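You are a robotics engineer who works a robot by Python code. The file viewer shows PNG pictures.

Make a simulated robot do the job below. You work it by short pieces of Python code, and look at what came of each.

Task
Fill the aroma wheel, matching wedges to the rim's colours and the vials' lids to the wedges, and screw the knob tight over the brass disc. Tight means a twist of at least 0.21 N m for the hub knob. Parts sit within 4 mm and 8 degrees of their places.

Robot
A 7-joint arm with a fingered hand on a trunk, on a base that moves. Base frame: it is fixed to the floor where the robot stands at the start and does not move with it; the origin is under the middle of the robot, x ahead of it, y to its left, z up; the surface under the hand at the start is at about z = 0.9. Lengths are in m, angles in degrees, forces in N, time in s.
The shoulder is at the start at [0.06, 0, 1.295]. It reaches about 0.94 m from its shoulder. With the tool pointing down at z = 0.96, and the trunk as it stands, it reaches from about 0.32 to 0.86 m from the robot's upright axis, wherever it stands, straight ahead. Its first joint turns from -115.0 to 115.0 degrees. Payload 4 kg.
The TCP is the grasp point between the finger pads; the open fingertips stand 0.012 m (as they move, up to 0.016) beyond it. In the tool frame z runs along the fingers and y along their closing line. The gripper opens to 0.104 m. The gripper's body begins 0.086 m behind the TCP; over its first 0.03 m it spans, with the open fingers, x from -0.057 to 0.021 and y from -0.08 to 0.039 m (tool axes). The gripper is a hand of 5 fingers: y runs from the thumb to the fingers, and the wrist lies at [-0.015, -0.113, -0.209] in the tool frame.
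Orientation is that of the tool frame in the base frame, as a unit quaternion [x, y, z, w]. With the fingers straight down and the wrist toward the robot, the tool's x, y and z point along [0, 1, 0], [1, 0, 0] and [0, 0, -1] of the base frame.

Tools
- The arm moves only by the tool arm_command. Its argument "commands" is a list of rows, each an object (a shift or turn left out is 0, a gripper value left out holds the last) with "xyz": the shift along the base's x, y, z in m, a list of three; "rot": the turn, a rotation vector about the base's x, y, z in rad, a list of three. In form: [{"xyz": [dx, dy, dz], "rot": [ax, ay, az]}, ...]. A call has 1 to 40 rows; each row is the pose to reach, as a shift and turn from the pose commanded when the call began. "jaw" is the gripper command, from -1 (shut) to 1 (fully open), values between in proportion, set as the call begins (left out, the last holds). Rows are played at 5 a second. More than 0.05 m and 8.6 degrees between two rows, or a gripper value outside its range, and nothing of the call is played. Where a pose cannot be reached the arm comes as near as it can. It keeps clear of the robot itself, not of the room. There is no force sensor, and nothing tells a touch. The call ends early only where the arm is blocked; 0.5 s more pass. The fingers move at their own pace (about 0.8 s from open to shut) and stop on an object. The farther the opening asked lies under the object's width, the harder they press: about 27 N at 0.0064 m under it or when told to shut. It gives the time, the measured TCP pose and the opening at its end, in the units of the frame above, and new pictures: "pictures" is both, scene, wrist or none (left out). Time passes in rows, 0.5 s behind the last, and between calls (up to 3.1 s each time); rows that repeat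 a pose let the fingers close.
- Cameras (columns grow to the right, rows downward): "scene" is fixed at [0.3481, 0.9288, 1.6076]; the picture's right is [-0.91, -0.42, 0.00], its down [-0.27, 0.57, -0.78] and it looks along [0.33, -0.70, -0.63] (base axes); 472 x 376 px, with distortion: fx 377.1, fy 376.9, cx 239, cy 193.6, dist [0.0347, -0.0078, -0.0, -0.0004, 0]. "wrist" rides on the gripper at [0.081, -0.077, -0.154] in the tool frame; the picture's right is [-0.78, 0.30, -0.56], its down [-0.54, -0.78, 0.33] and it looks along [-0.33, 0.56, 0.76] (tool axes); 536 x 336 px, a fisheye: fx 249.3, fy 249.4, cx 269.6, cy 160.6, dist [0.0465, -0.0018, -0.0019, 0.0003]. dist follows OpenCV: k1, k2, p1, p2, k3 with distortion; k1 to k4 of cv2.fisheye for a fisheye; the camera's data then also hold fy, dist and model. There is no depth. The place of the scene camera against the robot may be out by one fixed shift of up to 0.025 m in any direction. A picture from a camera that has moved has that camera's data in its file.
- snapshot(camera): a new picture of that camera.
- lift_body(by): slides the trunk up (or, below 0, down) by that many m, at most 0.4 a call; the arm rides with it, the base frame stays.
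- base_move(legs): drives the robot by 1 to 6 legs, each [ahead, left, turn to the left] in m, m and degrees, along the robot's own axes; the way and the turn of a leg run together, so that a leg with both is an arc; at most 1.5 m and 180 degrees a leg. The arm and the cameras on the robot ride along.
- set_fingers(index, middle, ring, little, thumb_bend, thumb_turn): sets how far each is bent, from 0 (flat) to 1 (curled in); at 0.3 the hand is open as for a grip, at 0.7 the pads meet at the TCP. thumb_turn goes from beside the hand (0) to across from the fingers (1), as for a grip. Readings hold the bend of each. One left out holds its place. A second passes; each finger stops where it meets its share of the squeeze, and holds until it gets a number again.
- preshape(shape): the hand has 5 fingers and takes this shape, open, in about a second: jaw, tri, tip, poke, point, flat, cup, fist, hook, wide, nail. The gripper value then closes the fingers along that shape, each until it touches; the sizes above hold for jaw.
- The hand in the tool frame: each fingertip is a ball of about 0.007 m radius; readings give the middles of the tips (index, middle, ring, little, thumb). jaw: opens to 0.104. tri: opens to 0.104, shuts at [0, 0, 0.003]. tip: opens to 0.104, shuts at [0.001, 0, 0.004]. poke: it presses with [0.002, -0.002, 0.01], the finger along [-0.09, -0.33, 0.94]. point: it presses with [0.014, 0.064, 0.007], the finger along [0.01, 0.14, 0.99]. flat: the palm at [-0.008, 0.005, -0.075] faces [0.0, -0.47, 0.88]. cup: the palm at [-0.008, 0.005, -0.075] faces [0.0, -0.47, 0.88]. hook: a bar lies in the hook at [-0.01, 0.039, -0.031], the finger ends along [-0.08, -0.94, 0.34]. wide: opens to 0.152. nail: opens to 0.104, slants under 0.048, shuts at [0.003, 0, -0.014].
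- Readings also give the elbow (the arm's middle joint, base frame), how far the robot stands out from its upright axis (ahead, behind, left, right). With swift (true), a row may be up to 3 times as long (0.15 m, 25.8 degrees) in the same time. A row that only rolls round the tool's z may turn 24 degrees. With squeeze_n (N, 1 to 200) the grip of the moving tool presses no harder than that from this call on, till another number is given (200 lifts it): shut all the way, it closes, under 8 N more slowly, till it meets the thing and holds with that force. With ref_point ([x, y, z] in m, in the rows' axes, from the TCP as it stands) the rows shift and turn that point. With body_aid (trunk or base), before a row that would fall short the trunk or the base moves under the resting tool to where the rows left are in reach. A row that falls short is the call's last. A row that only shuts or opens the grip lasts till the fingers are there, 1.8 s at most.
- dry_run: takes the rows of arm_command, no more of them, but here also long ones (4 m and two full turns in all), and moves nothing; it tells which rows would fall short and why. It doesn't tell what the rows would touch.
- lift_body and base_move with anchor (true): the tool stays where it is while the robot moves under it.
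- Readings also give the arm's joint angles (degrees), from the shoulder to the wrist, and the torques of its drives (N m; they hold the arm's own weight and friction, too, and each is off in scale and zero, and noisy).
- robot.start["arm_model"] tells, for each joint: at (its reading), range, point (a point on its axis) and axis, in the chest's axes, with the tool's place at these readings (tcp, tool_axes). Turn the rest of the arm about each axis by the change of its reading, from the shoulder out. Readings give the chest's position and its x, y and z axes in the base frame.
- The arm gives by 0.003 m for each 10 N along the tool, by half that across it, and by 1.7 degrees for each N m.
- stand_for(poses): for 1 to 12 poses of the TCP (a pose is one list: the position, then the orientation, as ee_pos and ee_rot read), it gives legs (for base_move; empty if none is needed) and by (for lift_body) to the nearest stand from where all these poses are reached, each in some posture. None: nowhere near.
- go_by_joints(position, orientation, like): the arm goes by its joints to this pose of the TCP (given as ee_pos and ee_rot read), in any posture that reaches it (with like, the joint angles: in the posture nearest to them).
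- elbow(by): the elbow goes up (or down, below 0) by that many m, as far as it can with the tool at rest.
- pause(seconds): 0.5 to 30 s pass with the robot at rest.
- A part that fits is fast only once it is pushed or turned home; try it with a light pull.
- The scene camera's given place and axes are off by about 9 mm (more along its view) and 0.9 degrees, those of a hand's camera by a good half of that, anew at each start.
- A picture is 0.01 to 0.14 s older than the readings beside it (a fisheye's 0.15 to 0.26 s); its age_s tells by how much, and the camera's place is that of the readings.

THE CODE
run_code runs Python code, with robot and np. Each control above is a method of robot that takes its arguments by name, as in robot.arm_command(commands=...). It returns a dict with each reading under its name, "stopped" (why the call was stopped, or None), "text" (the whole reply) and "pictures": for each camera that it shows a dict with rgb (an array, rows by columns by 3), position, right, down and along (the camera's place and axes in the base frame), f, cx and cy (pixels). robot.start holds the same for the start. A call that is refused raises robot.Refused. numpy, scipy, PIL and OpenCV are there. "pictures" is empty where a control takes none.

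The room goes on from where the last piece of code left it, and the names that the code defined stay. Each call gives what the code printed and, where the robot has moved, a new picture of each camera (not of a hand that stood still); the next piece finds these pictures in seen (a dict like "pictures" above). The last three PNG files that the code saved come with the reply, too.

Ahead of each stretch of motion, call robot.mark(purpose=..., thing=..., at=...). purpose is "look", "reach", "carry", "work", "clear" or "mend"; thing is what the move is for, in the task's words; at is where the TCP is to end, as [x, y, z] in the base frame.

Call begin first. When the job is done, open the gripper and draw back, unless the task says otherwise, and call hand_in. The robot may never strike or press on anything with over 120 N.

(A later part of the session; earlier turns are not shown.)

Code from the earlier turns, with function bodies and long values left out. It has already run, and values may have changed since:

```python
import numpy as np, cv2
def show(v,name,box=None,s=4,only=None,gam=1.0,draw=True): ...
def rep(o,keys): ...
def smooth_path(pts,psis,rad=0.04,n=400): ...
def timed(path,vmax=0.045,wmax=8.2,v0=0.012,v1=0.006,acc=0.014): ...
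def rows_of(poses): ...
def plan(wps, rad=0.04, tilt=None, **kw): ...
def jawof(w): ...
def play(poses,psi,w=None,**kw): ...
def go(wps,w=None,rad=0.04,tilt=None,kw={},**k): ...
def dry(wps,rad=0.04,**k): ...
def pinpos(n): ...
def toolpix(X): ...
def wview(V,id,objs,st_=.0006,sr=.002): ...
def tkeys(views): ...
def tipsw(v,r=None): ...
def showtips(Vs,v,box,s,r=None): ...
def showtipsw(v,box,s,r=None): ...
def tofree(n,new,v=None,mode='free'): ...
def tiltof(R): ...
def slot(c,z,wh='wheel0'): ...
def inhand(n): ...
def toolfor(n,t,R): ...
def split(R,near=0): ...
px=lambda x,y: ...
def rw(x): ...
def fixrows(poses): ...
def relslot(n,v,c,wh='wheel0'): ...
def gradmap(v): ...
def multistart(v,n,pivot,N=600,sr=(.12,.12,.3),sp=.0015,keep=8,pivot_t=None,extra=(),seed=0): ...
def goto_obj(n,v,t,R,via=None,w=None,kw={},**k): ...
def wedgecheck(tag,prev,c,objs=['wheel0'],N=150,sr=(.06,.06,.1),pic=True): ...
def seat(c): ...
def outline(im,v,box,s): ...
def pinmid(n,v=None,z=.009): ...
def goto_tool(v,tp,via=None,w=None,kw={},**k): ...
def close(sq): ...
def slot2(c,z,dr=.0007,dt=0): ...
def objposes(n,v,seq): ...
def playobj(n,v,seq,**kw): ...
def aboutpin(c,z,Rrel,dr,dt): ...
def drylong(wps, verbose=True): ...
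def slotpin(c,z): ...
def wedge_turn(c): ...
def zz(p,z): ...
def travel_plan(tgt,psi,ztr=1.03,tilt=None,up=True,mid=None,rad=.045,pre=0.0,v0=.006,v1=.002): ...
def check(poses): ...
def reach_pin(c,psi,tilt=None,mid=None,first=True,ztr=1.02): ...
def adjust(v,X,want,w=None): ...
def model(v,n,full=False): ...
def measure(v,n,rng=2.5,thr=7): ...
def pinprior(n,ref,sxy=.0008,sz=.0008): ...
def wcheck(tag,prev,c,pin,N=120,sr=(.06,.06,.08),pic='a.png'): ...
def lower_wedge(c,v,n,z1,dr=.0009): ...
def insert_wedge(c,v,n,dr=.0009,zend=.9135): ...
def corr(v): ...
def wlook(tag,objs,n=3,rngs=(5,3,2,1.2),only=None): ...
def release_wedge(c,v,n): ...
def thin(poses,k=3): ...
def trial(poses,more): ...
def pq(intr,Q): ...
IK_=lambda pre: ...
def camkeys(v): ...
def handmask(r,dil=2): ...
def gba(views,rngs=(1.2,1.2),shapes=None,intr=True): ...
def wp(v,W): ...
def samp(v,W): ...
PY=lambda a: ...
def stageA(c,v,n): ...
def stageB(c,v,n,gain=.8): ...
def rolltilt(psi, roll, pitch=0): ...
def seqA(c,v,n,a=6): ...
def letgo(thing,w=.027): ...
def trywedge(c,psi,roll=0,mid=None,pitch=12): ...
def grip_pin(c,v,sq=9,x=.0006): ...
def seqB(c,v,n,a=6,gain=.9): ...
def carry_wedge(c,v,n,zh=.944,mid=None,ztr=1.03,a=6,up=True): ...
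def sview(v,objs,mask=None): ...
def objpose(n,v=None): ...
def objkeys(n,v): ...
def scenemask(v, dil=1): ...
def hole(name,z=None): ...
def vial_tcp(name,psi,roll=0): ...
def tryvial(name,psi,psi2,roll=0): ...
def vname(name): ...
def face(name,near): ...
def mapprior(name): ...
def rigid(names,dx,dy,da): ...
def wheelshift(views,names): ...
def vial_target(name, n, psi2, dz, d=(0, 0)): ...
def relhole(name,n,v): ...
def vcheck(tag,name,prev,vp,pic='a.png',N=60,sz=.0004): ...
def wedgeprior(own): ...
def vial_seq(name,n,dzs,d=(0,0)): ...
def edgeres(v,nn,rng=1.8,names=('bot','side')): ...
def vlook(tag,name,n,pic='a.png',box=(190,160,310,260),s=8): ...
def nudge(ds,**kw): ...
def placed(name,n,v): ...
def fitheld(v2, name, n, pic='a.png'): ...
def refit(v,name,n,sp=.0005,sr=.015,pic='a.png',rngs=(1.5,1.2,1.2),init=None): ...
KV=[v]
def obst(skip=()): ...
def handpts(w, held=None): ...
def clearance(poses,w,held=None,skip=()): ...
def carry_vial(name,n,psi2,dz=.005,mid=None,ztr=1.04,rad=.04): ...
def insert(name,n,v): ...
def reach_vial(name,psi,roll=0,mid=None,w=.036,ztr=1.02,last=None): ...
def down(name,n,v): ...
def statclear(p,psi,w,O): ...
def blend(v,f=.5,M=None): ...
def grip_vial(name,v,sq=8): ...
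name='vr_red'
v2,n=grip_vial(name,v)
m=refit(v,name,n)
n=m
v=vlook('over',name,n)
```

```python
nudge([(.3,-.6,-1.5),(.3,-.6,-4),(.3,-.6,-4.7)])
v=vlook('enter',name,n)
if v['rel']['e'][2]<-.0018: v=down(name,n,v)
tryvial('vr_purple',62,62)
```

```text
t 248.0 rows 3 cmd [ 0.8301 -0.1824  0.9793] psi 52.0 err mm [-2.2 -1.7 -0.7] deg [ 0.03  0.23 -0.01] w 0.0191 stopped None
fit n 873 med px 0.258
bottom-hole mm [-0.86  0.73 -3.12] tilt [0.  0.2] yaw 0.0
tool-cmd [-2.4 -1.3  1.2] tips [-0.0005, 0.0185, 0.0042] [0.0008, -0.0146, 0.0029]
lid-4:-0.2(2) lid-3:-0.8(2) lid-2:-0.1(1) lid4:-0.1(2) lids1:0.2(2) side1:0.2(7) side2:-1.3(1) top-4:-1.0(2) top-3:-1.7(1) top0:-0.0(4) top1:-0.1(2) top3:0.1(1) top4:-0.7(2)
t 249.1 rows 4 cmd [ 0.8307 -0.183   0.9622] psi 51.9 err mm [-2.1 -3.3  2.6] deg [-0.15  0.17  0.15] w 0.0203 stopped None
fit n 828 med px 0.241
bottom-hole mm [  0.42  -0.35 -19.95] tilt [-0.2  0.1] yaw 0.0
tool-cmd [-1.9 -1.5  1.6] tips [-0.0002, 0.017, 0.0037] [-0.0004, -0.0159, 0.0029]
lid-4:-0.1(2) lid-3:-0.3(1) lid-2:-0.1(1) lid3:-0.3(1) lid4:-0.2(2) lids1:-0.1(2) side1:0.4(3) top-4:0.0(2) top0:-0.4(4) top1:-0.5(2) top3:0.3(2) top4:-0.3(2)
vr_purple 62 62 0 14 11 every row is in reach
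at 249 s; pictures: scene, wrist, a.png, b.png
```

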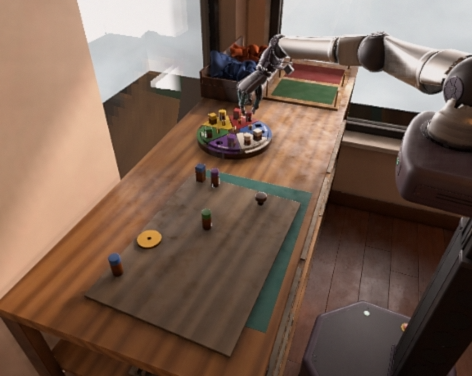

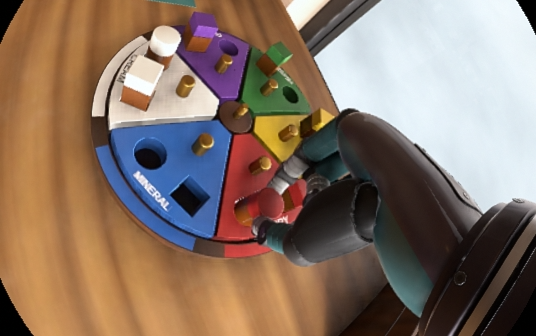

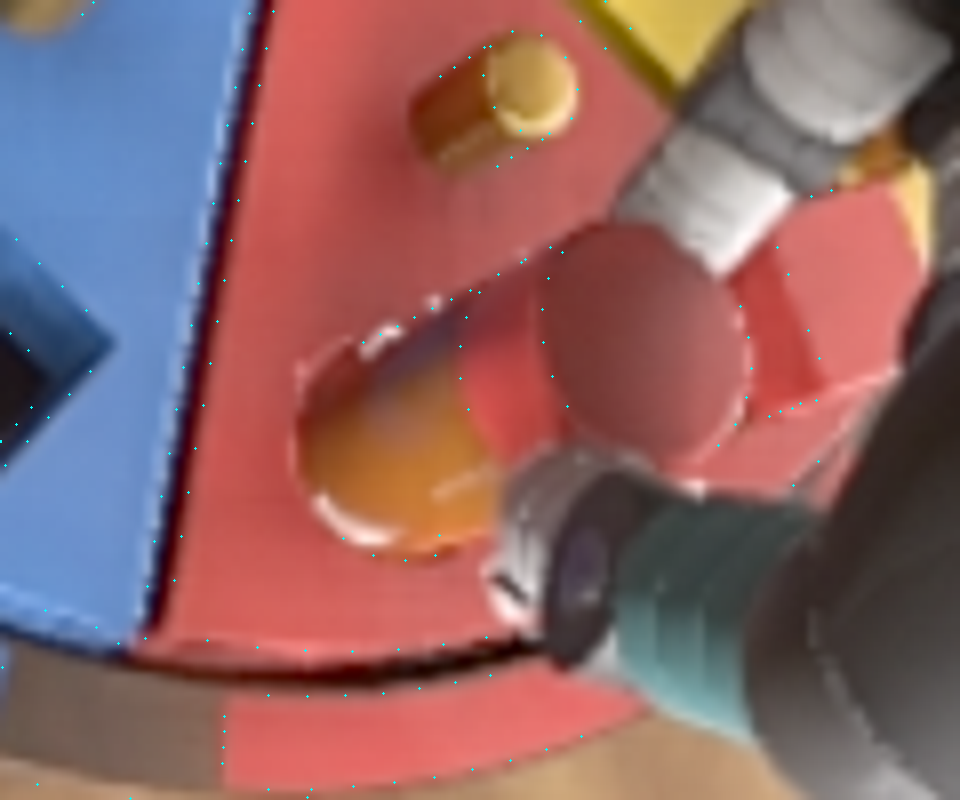

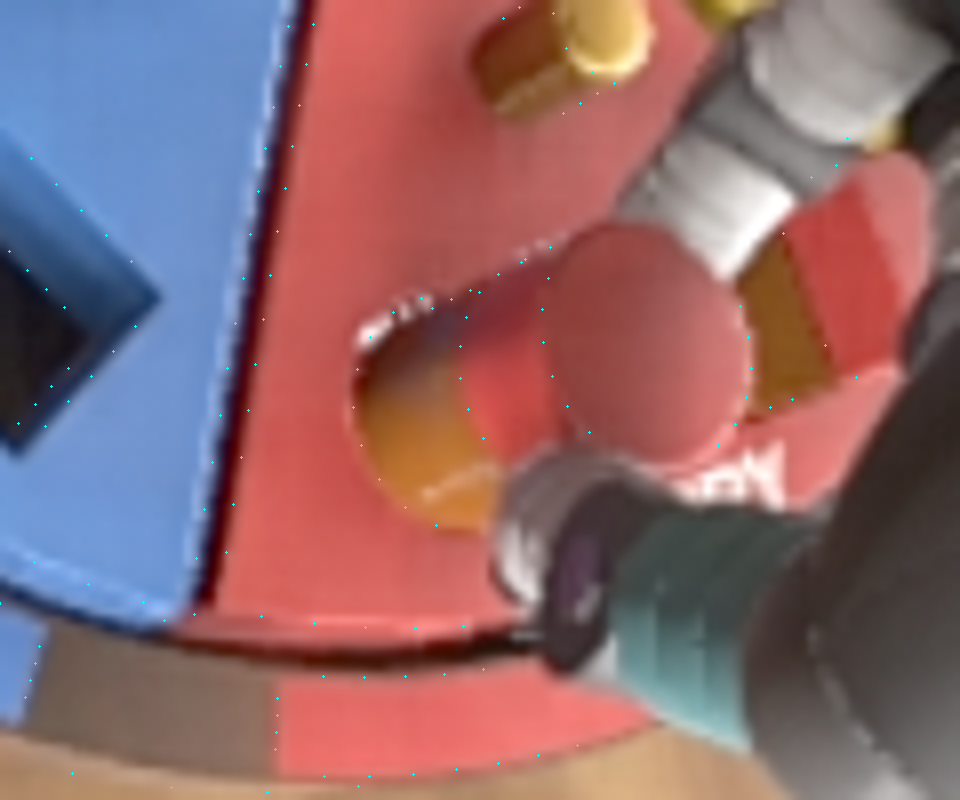

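```python
placed(name,n,v)
letgo(vname(name),w=.034)
name='vr_purple'
v=reach_vial(name,62); KV.append(v)
show(v,'a.png',(150,110,350,290),5,gam=.7)
```

```text
t 250.6 rows 1 cmd [ 0.8307 -0.183   0.9622] psi 51.9 err mm [-0.9 -2.1  0.7] deg [-0.26  0.21  0.15] w 0.0354 stopped None
clearance 6.6 mm ('p_vs_red', array([ 0.828, -0.184,  0.963]))
t 254.2 rows 14 cmd [0.7784 0.1822 0.9634] psi 62.0 err mm [-1.3 -1.8  1.1] deg [-0.11  0.03  0.12] w 0.0373 stopped None
[43.8, 88.3, 69.6, 83.4, -62.8, 37.7, -37.8]
fit n 303 med px 0.340
off [-0.0008 -0.0019 -0.    ] vial in tool [ 0.0023 -0.0011  0.0067] yaw 0.0
at 254 s; pictures: scene, wrist, a.png
```

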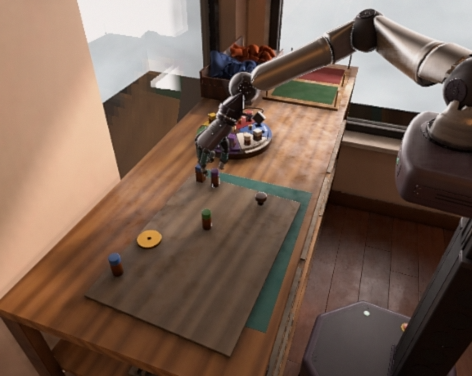

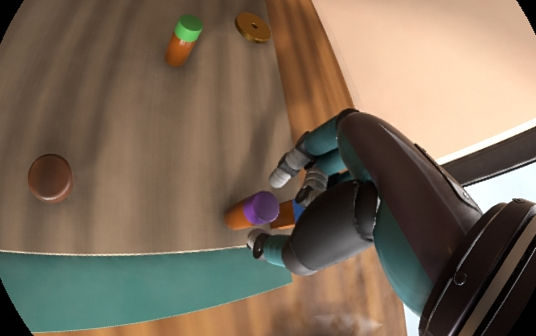

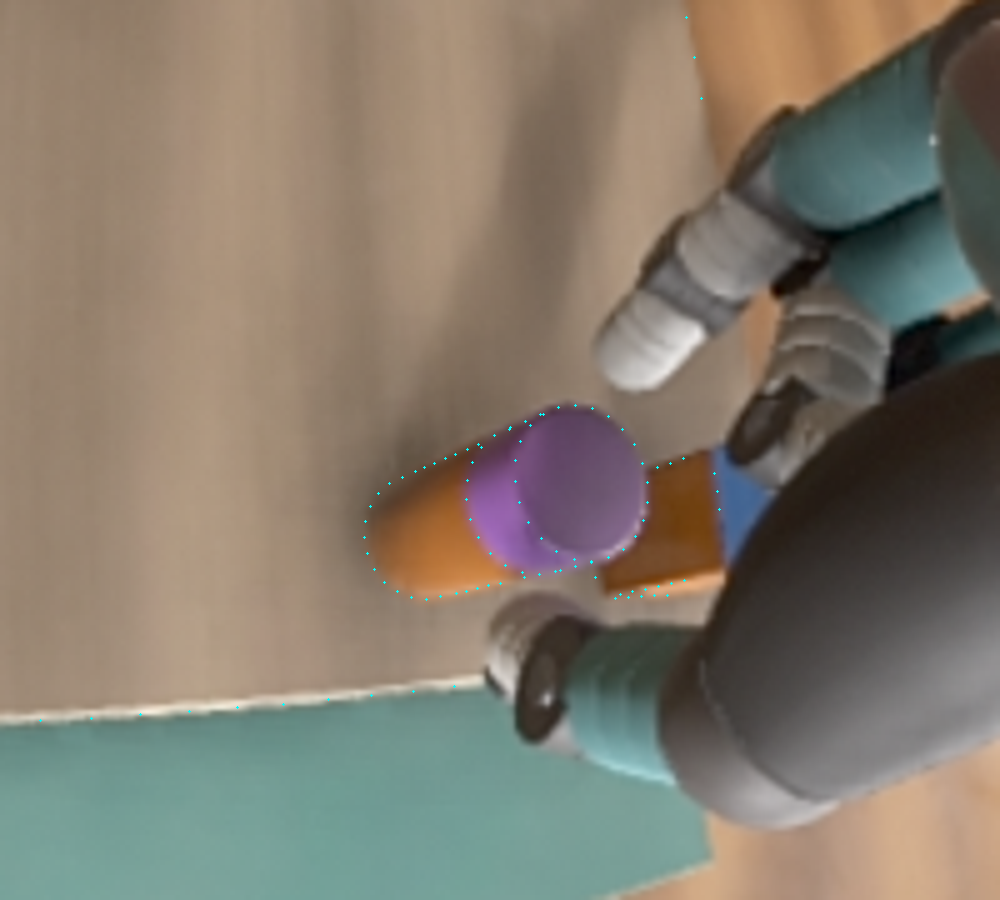

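```python
v2,n=grip_vial(name,v); KV.append(v2)
```

```text
t 254.9 rows 2 cmd [0.7768 0.1824 0.9602] psi 62.0 err mm [-1.2 -2.9  1.2] deg [-0.11  0.03  0.12] w 0.0373 stopped None
t 256.5 rows 1 cmd [0.7768 0.1824 0.9602] psi 62.0 err mm [-1.1 -2.8  1.1] deg [-0.11  0.03  0.12] w 0.0215 stopped None
[0.0005, 0.0153, 0.0041] [0.0001, -0.0182, 0.0016]
fit n 222 med px 0.279
off [-0.5 -1.9  0.3]
scores [np.float64(16.3), np.float64(16.3), np.float64(16.3)]
grip pt [ 0.8049 -1.1563  3.5657] foot moved [ 0.1 -0.6  0.2] tilt [ 0.  -0.2] turn -0.0
bot-4:-0.1(1) bot-3:-0.0(3) bot-2:0.7(1) bot2:-0.3(3) bot3:0.3(3) bot4:0.2(2) lid-4:-0.1(1) lid-3:-0.5(2) lid-2:-0.9(1) lid3:0.2(1) lid4:0.1(2) lids1:0.7(2) side1:0.1(7) side2:-0.8(1) top-4:0.2(1) top-3:-0.2(2) top0:0.0(4) top1:-0.0(1) top3:-1.6(1) top4:-0.0(2)
at 257 s; pictures: scene, wrist, a.png
```

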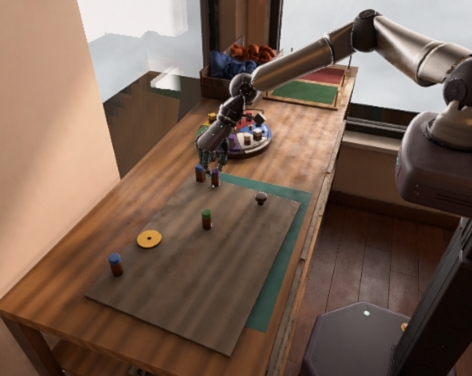

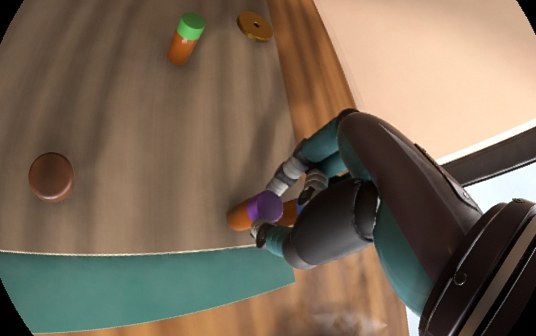

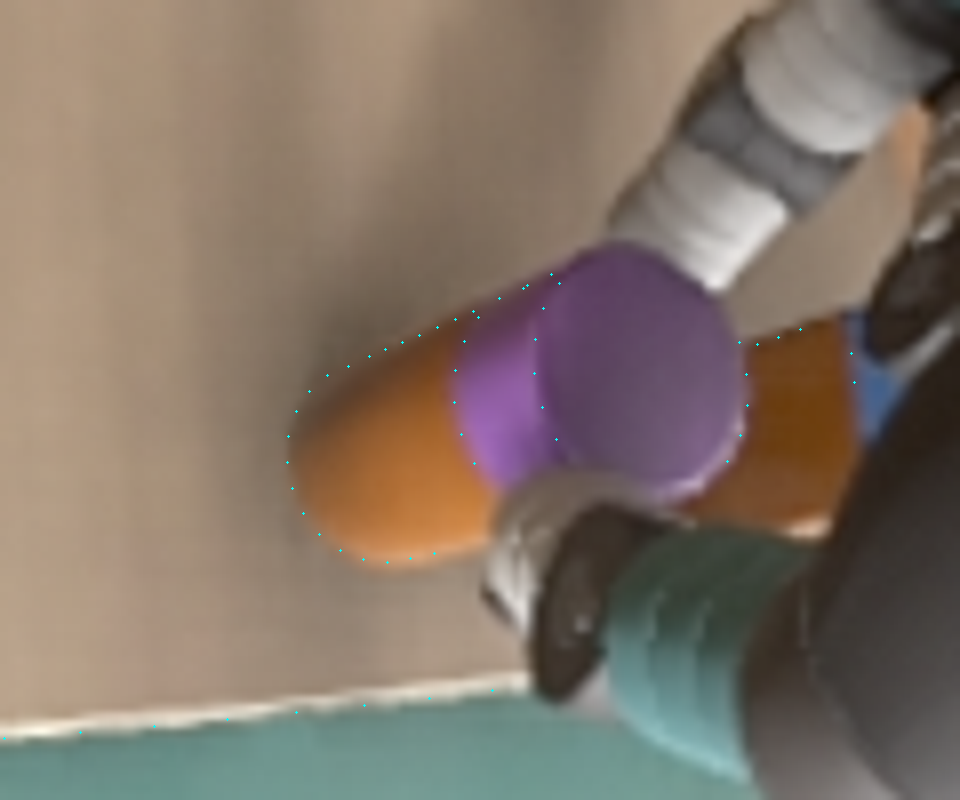

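```python
OFFW=np.array([-.002,-.0018,.001]); WM=np.array([-.0021,-.0014,.001])
carry_vial(name,n,65)
v=vlook('hover',name,n,pic=None); m=refit(v,name,n)
```

```text
clearance 16.8 mm ('p_vs_purple', array([0.854, 0.002, 1.004]))
t 258.9 rows 10 cmd [0.8565 0.0032 0.9877] psi 65.0 err mm [-1.3 -2.4  1.6] deg [-0.35  0.15  0.04] w 0.0215 stopped None
[44.4, 92.6, 78.7, 49.3, -49.6, 64.3, -71.5]
fit n 536 med px 0.263
bottom-hole mm [-0.35 -0.77  5.87] tilt [-0.4  0.2] yaw 0.0
tool-cmd [-2.2 -2.2  1.9] tips [0.0005, 0.0153, 0.0041] [0.0001, -0.0182, 0.0016]
bot-4:-0.1(1) bot-3:-0.1(3) bot-2:-1.3(1) bot2:-0.1(3) bot3:-0.0(3) bot4:-0.0(2) lid-4:0.2(1) lid-3:-0.4(2) lid-2:-0.2(1) lid3:0.4(1) lid4:0.3(2) lids1:0.3(2) side1:0.4(7) side2:-0.8(1) top-4:0.2(1) top-3:-0.4(2) top0:0.4(4) top1:-0.1(1) top3:-1.4(1) top4:0.4(2)
foot shift [ 0.11  0.01 -0.05] grip shift [-0.09  0.14 -0.05] rot [ 0.2  0.2 -0. ]
bottom-hole mm [-0.44 -0.71  5.92] tilt [-0.4  0.5] yaw 0.0
bot-4:-0.1(1) bot-3:-0.0(3) bot-2:-1.3(1) bot2:-0.1(3) bot3:-0.0(3) bot4:0.0(2) lid-4:0.1(1) lid-3:-0.4(2) lid-2:-0.2(1) lid3:0.2(1) lid4:0.1(2) lids1:0.3(2) side1:0.3(7) side2:-0.9(1) top-4:-0.5(2) top-1:0.0(1) top0:0.2(4) top1:-0.1(1) top3:1.2(1) top4:0.0(2)
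at 259 s; pictures: scene, wrist, a.png
```

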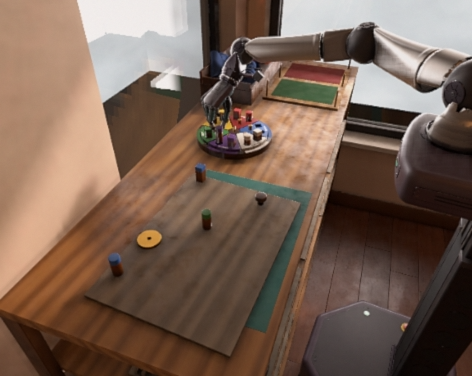

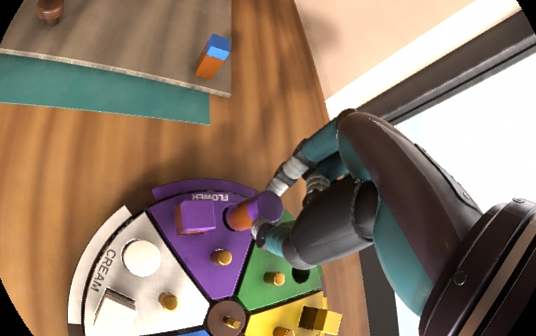

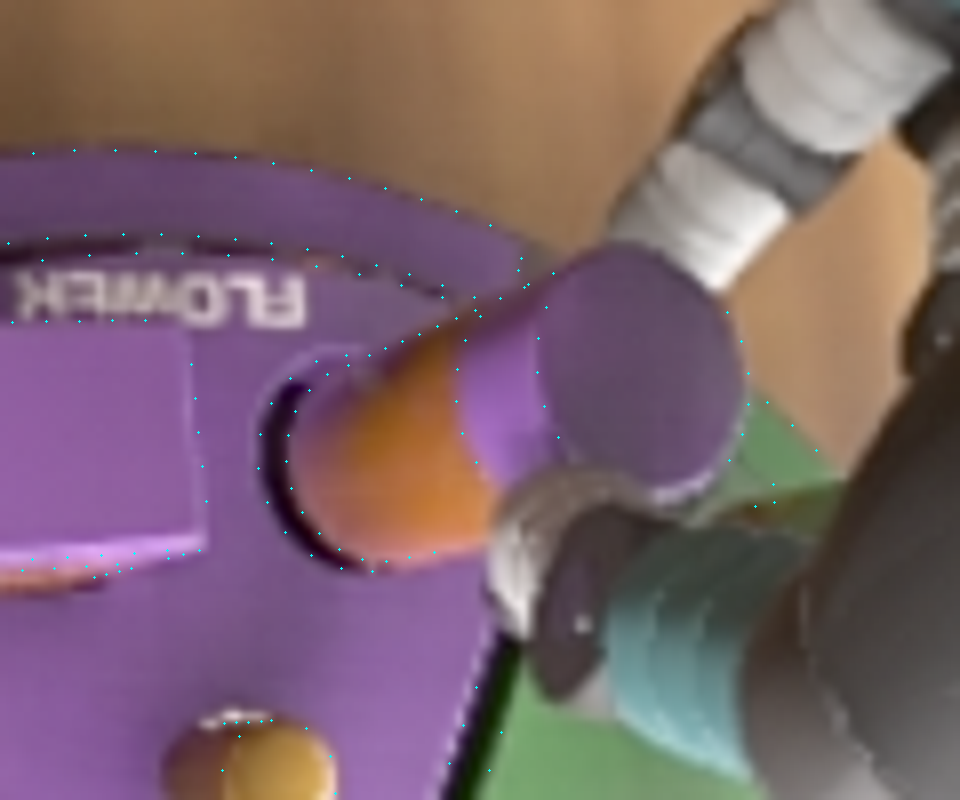

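```python
n=m
v,ok=insert(name,n,v)
if ok: v=down(name,n,v)
for a in(-.2,89.8): tryvial('vs_blue',a,35.8)
```

```text
t 260.1 rows 4 cmd [0.8565 0.0031 0.9795] psi 65.1 err mm [-2.5 -1.9  2.3] deg [ 0.1  -0.17 -0.17] w 0.0202 stopped None
fit n 504 med px 0.265
bottom-hole mm [-0.    0.47 -2.67] tilt [ 0.6 -0.3] yaw 0.0
tool-cmd [-2.4 -1.8  1.5] tips [0.0003, 0.0157, 0.0033] [0.0001, -0.0175, 0.0033]
lid-4:-0.0(1) lid-3:-0.3(2) lid-2:-0.4(1) lid3:0.1(1) lid4:-0.2(2) lids1:0.6(2) side1:0.6(7) side2:-0.0(1) top-4:-0.5(2) top-1:0.3(1) top0:-0.2(4) top1:-0.1(1) top3:1.0(1) top4:-0.4(2)
t 261.2 rows 4 cmd [0.8566 0.0029 0.9622] psi 65.2 err mm [-0.1 -0.9  2.1] deg [ 0.05 -0.08 -0.32] w 0.0202 stopped None
fit n 473 med px 0.266
bottom-hole mm [  0.06  -0.49 -19.68] tilt [-0.1  0.1] yaw 0.0
tool-cmd [-2.1 -2.1  1.8] tips [0.0003, 0.0157, 0.0033] [0.0001, -0.0175, 0.0033]
lid-4:0.1(1) lid-3:-0.0(2) lid-2:-0.6(1) lid3:0.3(1) lid4:0.2(2) lids1:0.4(2) side1:0.8(4) top-4:-1.2(2) top-1:-0.2(1) top0:0.1(4) top1:-0.4(1) top3:1.2(1) top4:0.1(2)
vs_blue -0.2 35.8 0 14 12 every row is in reach
vs_blue 89.8 35.8 0 10 11 every row is in reach
at 261 s; pictures: scene, wrist, a.png, b.png
```

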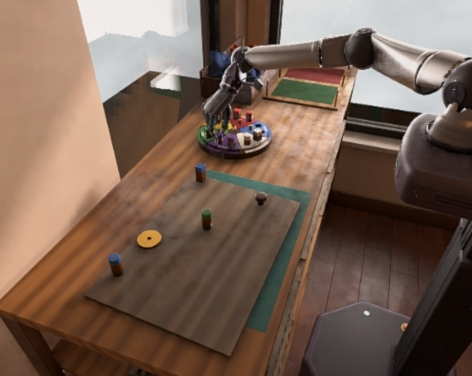

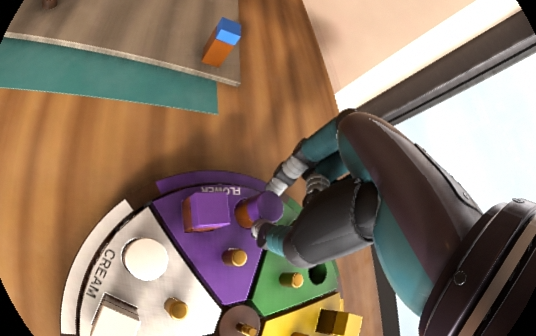

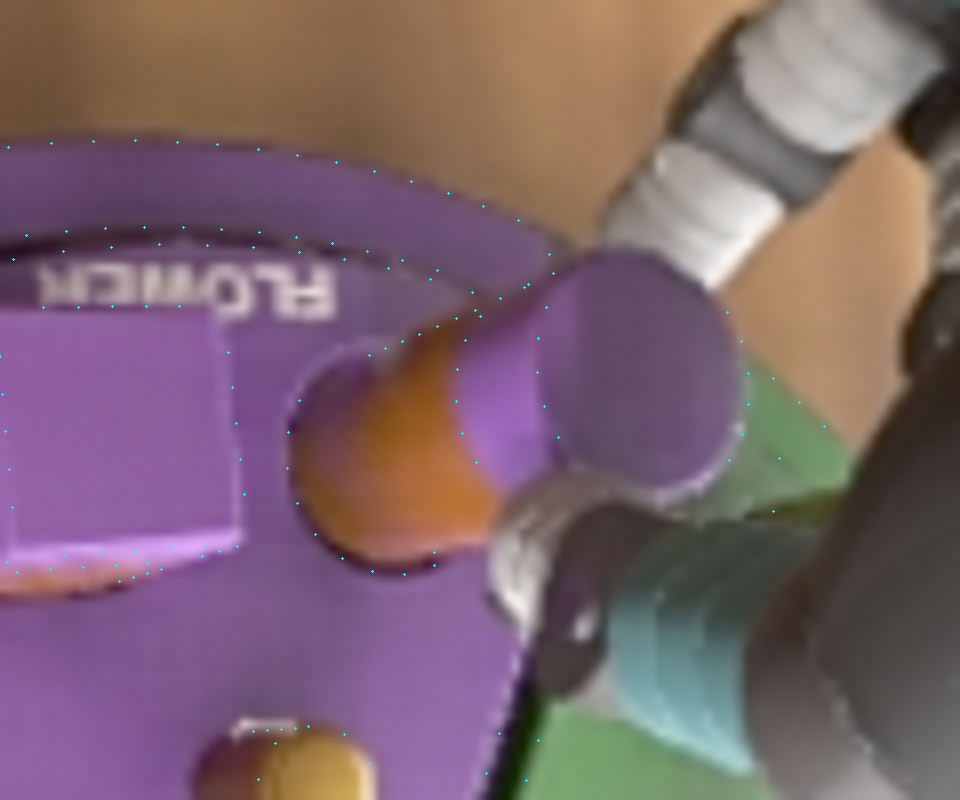

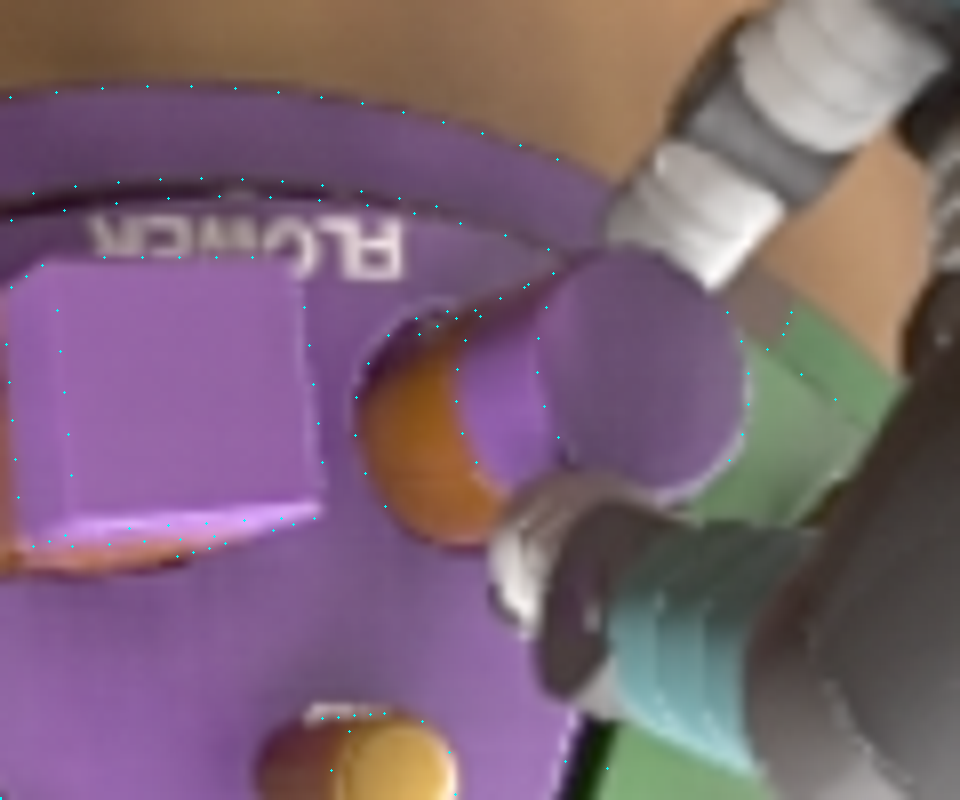

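```python
placed(name,n,v)
letgo(vname(name),w=.033)
name='vs_blue'
v=reach_vial(name,89.8); KV.append(v)
show(v,'a.png',(150,110,350,290),5,gam=.7)
```

```text
t 262.7 rows 1 cmd [0.8566 0.0029 0.9622] psi 65.2 err mm [-2.  -2.9  0.8] deg [-0.06 -0.05 -0.32] w 0.0341 stopped None
clearance 16.0 mm ('p_vs_purple', array([0.854, 0.001, 0.963]))
t 265.1 rows 10 cmd [0.8259 0.1809 0.9634] psi 89.8 err mm [-2.5 -1.8  3. ] deg [-0.34  0.   -0.08] w 0.0366 stopped None
[31.7, 94.5, 78.7, 55.6, -50.8, 65.9, -77.4]
fit n 358 med px 0.235
off [-0.0024 -0.0019  0.0038] vial in tool [ 0.0004 -0.0009  0.0105] yaw 0.02023490749177078
at 265 s; pictures: scene, wrist, a.png
```

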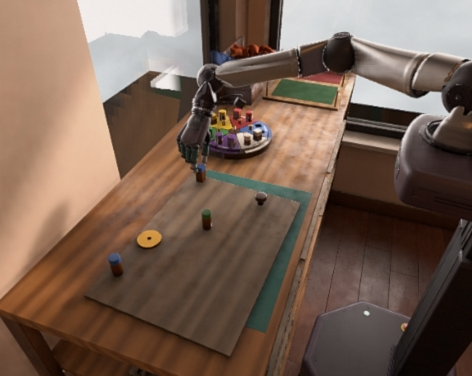

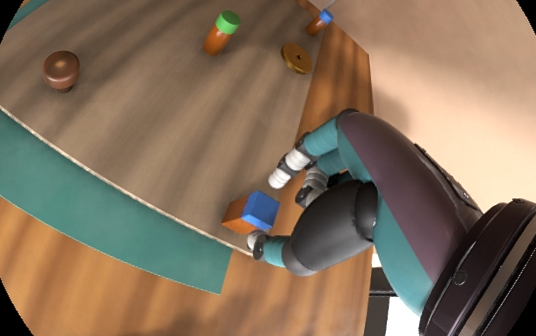

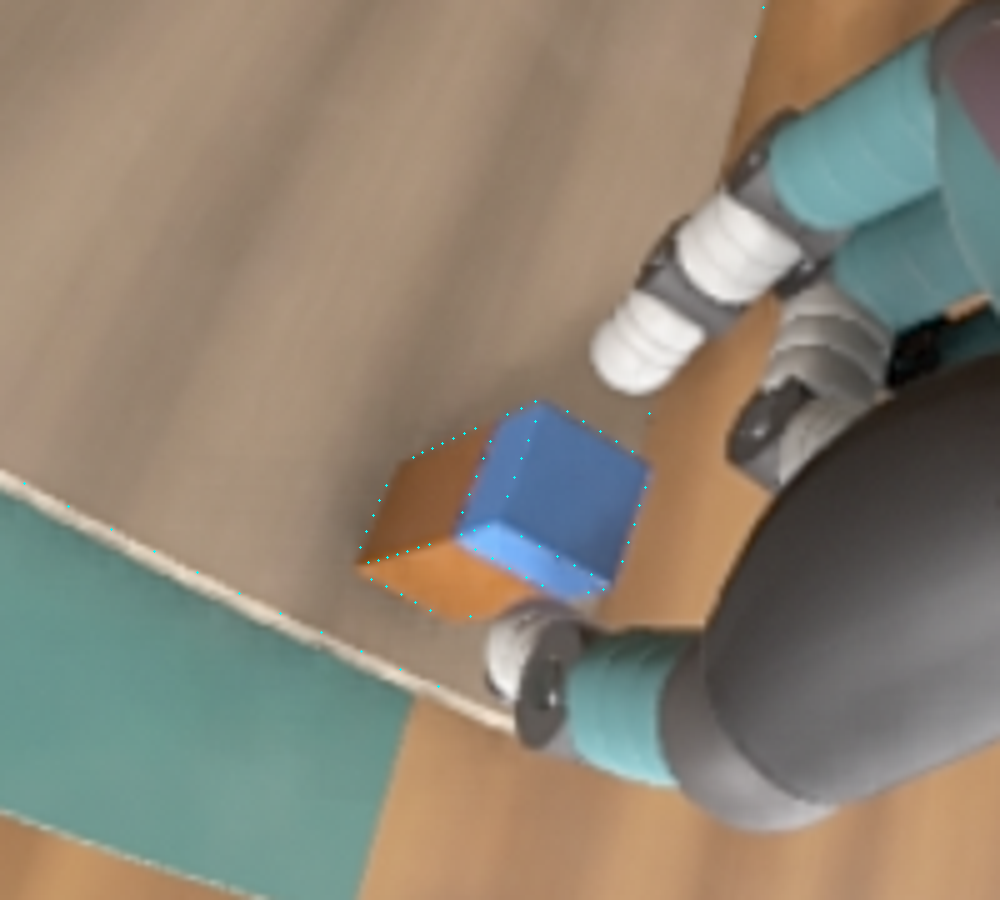

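```python
def blend(v,f=.5,M=None):
    z=0 if M is None else 1; M=WM if M is None else M
    v=dict(v); off=corr(v)[0]; p,R=v['cmd']; v['cmd']=(p+(off-(f*off+(1-f)*M))*[1,1,z],R); return v
v2,n=grip_vial(name,v); KV.append(v2)
```

```text
t 265.8 rows 2 cmd [0.8253 0.1801 0.9578] psi 89.8 err mm [-1.  -1.6  0.9] deg [-0.34  0.   -0.08] w 0.0366 stopped None
t 267.4 rows 1 cmd [0.8253 0.1801 0.9578] psi 89.8 err mm [-0.8 -1.7  1. ] deg [-0.34  0.   -0.08] w 0.0156 stopped None
[0.0001, 0.0148, 0.0031] [-0.0001, -0.0182, 0.0033]
fit n 293 med px 0.201
off [-1.3 -2.4  1.5]
scores [np.float64(18.5), np.float64(18.5), np.float64(18.5)]
grip pt [ 1.1417 -1.3032  2.4308] foot moved [ 0.6 -1.5  0.2] tilt [ 0.1 -1. ] turn 0.6
bot-4:0.0(5) bot3:0.0(5) lid-4:0.3(5) lid3:-0.2(1) lids1:-0.3(2) lids2:0.8(3) side1:0.7(7) side2:0.1(7) top-4:0.8(3) top0:0.3(5) top3:1.2(1)
at 267 s; pictures: scene, wrist, a.png
```

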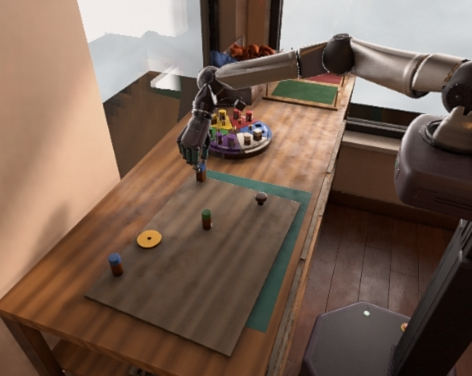

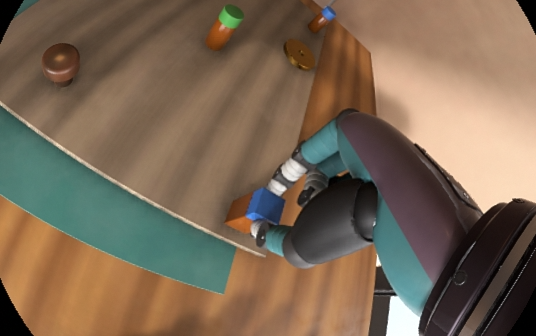

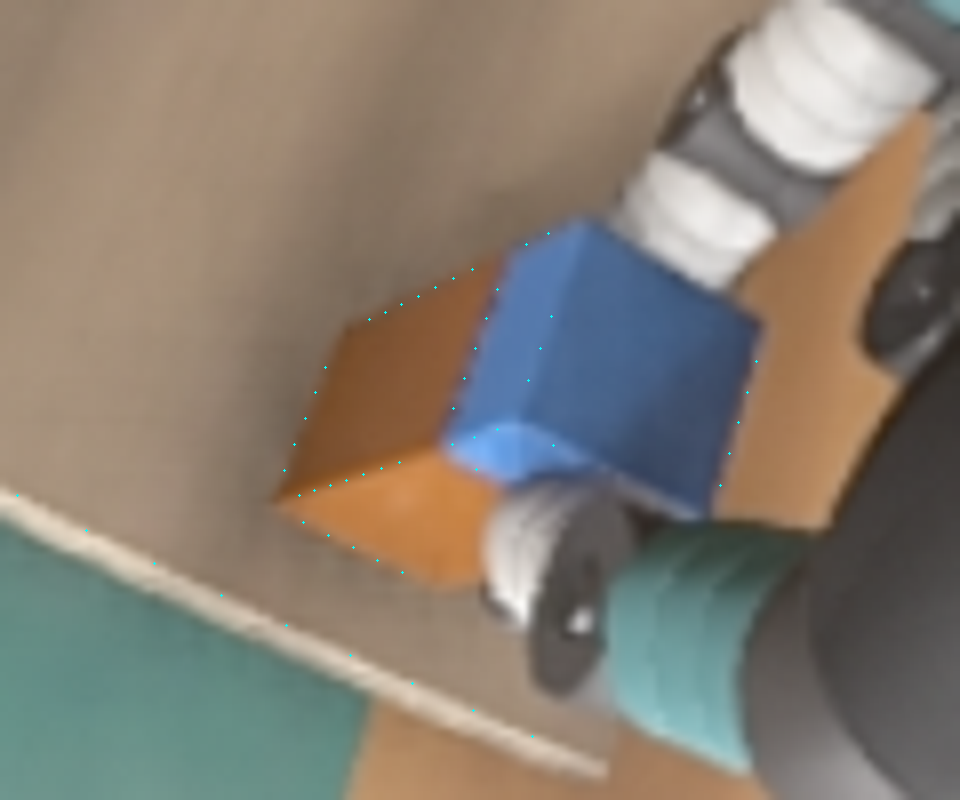

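```python
carry_vial(name,n,35.8)
v=vlook('hover',name,n,pic=None); m=refit(v,name,n)
```

```text
clearance 21.3 mm ('p_vs_purple', array([0.804, 0.01 , 1.041]))
t 271.2 rows 14 cmd [ 0.7859 -0.1609  0.9866] psi 34.9 err mm [-1.1 -3.4  0.6] deg [0.12 0.22 0.15] w 0.0167 stopped None
[66.6, 89.3, 73.5, 62.5, -51.0, 51.0, -54.3]
fit n 835 med px 0.243
bottom-hole mm [ 0.18 -1.5   4.55] tilt [-0.   0.2] yaw 0.1
tool-cmd [-1.7 -3.3  0.5] tips [0.0011, 0.0145, 0.004] [0.0013, -0.0182, 0.0016]
bot-4:-0.0(4) bot3:-0.1(5) lid-4:0.3(5) lids1:0.6(1) lids2:0.2(3) side1:-0.1(7) side2:0.2(7) top-4:0.6(3) top0:-0.2(5)
foot shift [-0.05 -0.04 -0.06] grip shift [-0.17  0.09 -0.07] rot [0.2 0.1 0.4]
bottom-hole mm [ 0.17 -1.57  4.61] tilt [0.  0.4] yaw -0.3
bot-4:-0.1(4) bot3:-0.0(5) lid-4:0.1(5) lids1:0.7(1) lids2:0.1(3) side1:-0.0(7) side2:0.2(7) top-4:0.4(3) top-1:0.0(1) top0:-0.0(5)
at 271 s; pictures: scene, wrist, a.png
```

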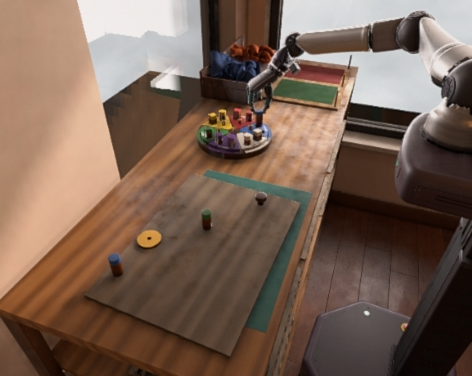

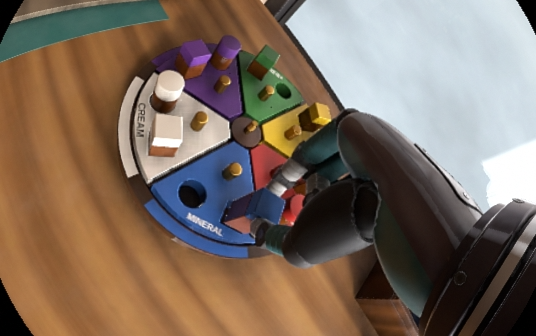

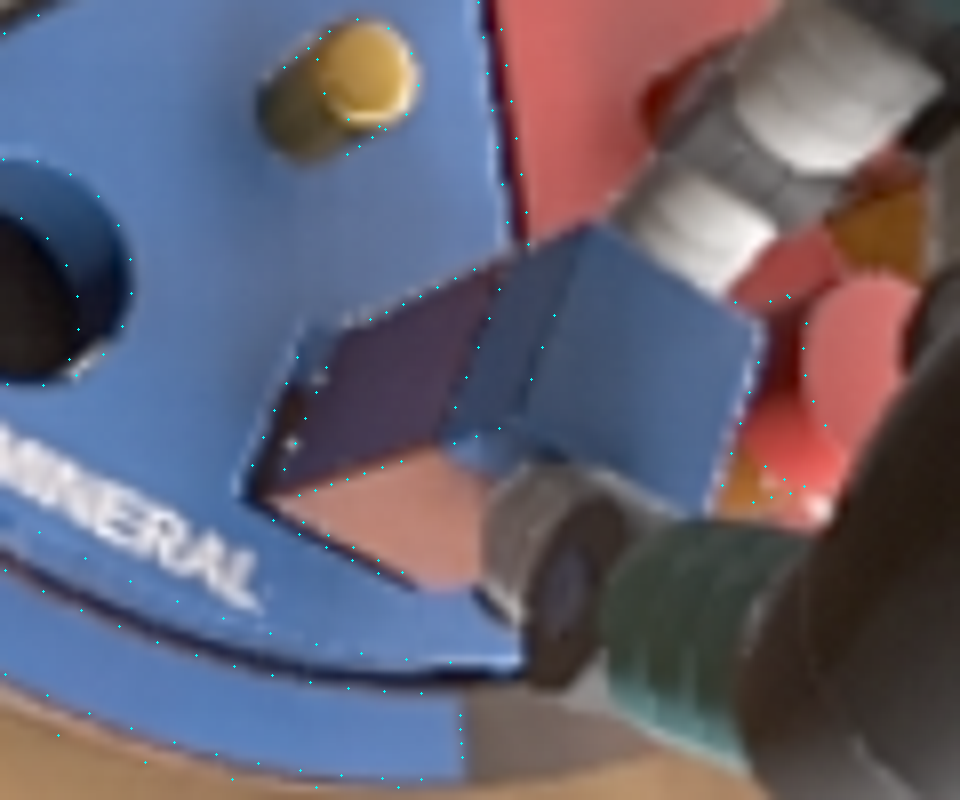

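```python
def insert(name,n,v,f=.35):
    b=blend(v,f); off=corr(b)[0]; b['cmd']=(b['cmd'][0]+[0,0,off[2]-.0012],b['cmd'][1])
    playobj(n,b,vial_seq(name,n,[.002,.0005,-.002,-.003]))
    v1=vlook('enter',name,n)
    if v1['rel']['e'][2]>-.0018: print('NOT CLEARLY IN'); return v1,False
    return v1,True
n=m
v,ok=insert(name,n,v)
if ok: v=down(name,n,v)
tryvial('vr_green',35,30)
```

```text
t 272.2 rows 4 cmd [ 0.7856 -0.1605  0.9783] psi 35.2 err mm [-0.4 -0.8  1.7] deg [-0.08 -0.04 -0.15] w 0.0166 stopped None
fit n 824 med px 0.238
bottom-hole mm [ 0.33  0.8  -1.7 ] tilt [-0.1 -0.3] yaw -0.3
tool-cmd [-1.8 -1.2  2.5] tips [0.0011, 0.0145, 0.004] [0.0013, -0.0182, 0.0016]
lid-4:0.0(5) lids1:-0.3(1) lids2:-0.0(3) side1:0.0(7) side2:0.2(7) top-4:0.5(3) top-1:0.0(1) top0:0.0(5)
NOT CLEARLY IN
vr_green 35 30 0 17 13 every row is in reach
at 272 s; pictures: scene, wrist, a.png
```

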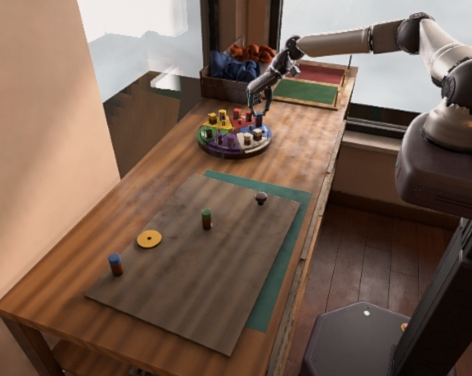

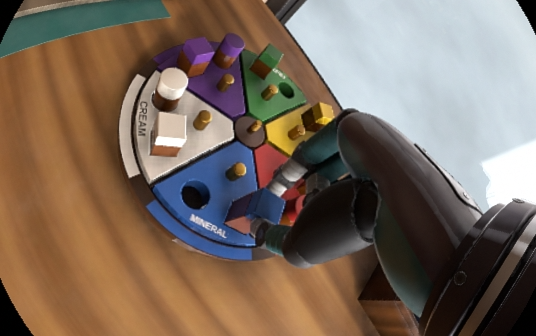

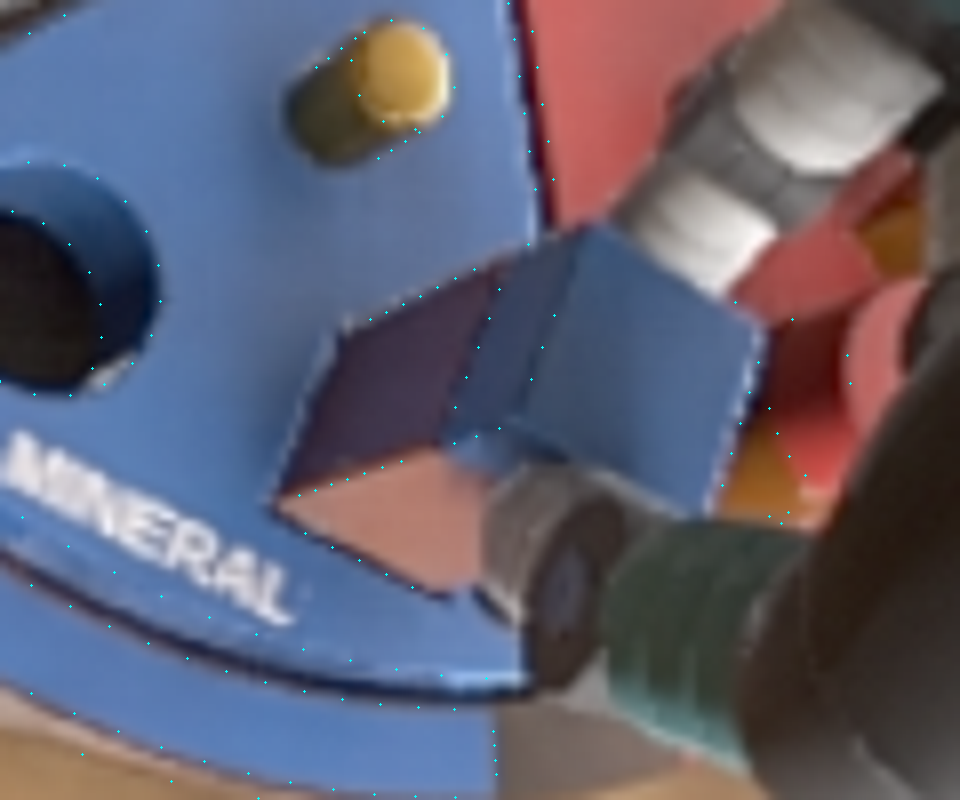

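```python
nudge([(-.2,-.6,-1),(-.2,-.6,-2.5)])
v=vlook('enter2',name,n)
if v['rel']['e'][2]<-.003: v=down(name,n,v)
```

```text
t 272.9 rows 2 cmd [ 0.7854 -0.1611  0.9758] psi 35.2 err mm [-1.  -1.3  0.7] deg [-0.08 -0.04 -0.15] w 0.0166 stopped None
fit n 807 med px 0.263
bottom-hole mm [-0.15  0.29 -5.52] tilt [-0.1 -0.2] yaw -0.3
tool-cmd [-2.1 -1.1  1.2] tips [0.0011, 0.0145, 0.004] [0.0013, -0.0182, 0.0016]
lid-4:-0.0(5) lids1:-0.6(1) lids2:0.2(2) side1:-0.2(7) side2:0.0(7) top-4:0.4(3) top-1:0.1(1) top0:0.0(5)
t 273.8 rows 4 cmd [ 0.7858 -0.1614  0.961 ] psi 35.5 err mm [-0.2 -1.2  2.1] deg [-0.19 -0.27  0.07] w 0.0166 stopped None
fit n 786 med px 0.258
bottom-hole mm [  1.23   0.1  -18.39] tilt [-0.  -0.2] yaw 0.2
tool-cmd [-1.  -1.1  3.1] tips [0.0011, 0.0145, 0.004] [0.0013, -0.0182, 0.0016]
lid-4:0.2(5) lids1:-0.7(1) lids2:0.2(3) side1:-0.1(4) side2:0.1(4) top-4:0.3(3) top-1:0.0(1) top0:-0.0(5)
at 274 s; pictures: scene, wrist, a.png, b.png
```

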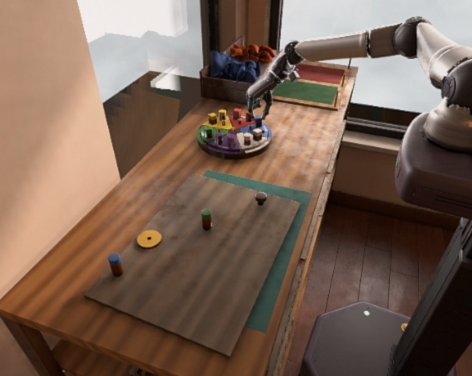

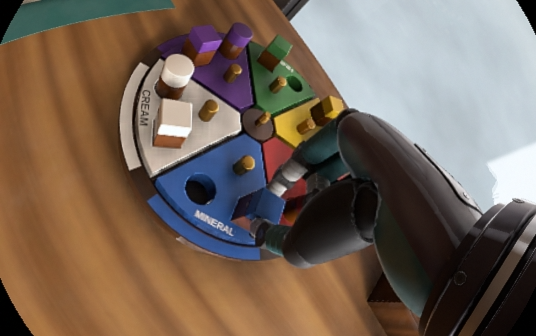

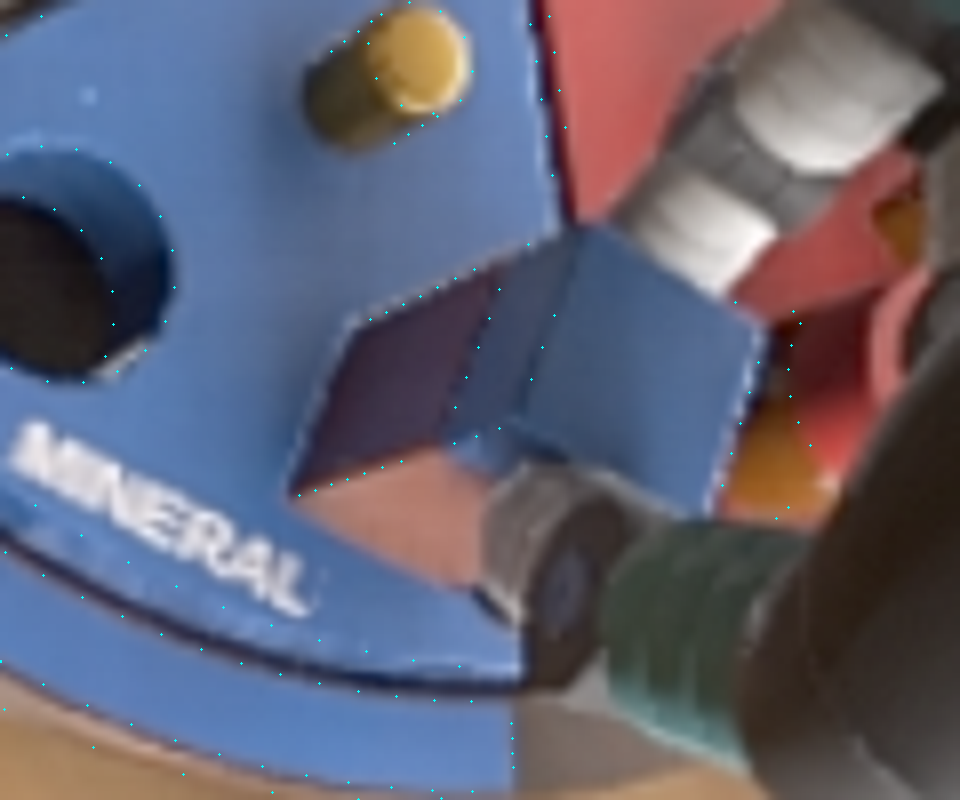

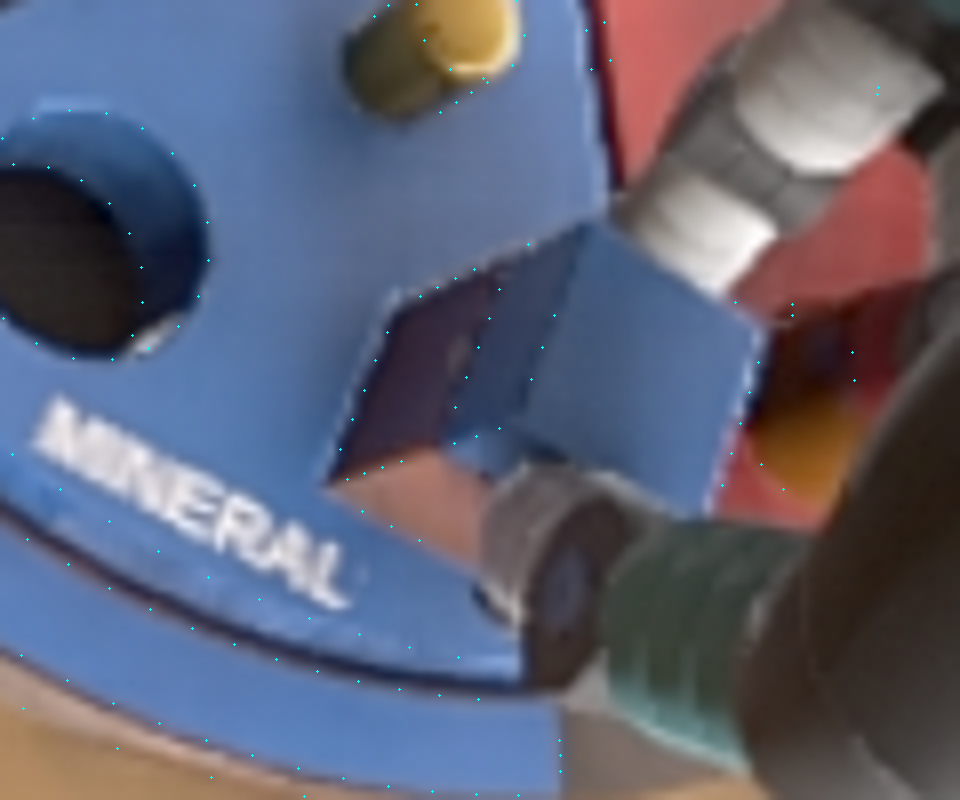

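```python
placed(name,n,v)
letgo(vname(name),w=.033)
name='vr_green'
v=reach_vial(name,35); KV.append(v)
show(v,'a.png',(150,110,350,290),5,gam=.7)
```

```text
t 275.3 rows 1 cmd [ 0.7858 -0.1614  0.961 ] psi 35.5 err mm [-0.3 -1.3  1.6] deg [-0.14 -0.17 -0.03] w 0.0357 stopped None
clearance 21.6 mm ('p_vr_red', array([ 0.784, -0.163,  0.962]))
t 279.8 rows 17 cmd [0.7152 0.3459 0.9634] psi 35.0 err mm [-1.5 -2.   1.2] deg [-0.2   0.36  0.08] w 0.0371 stopped None
[-21.9, 53.0, -1.0, 101.1, -41.6, -13.4, 30.3]
fit n 215 med px 0.229
off [-0.0015 -0.0011  0.0009] vial in tool [ 0.0009 -0.002   0.0076] yaw 0.0
at 280 s; pictures: scene, wrist, a.png
```

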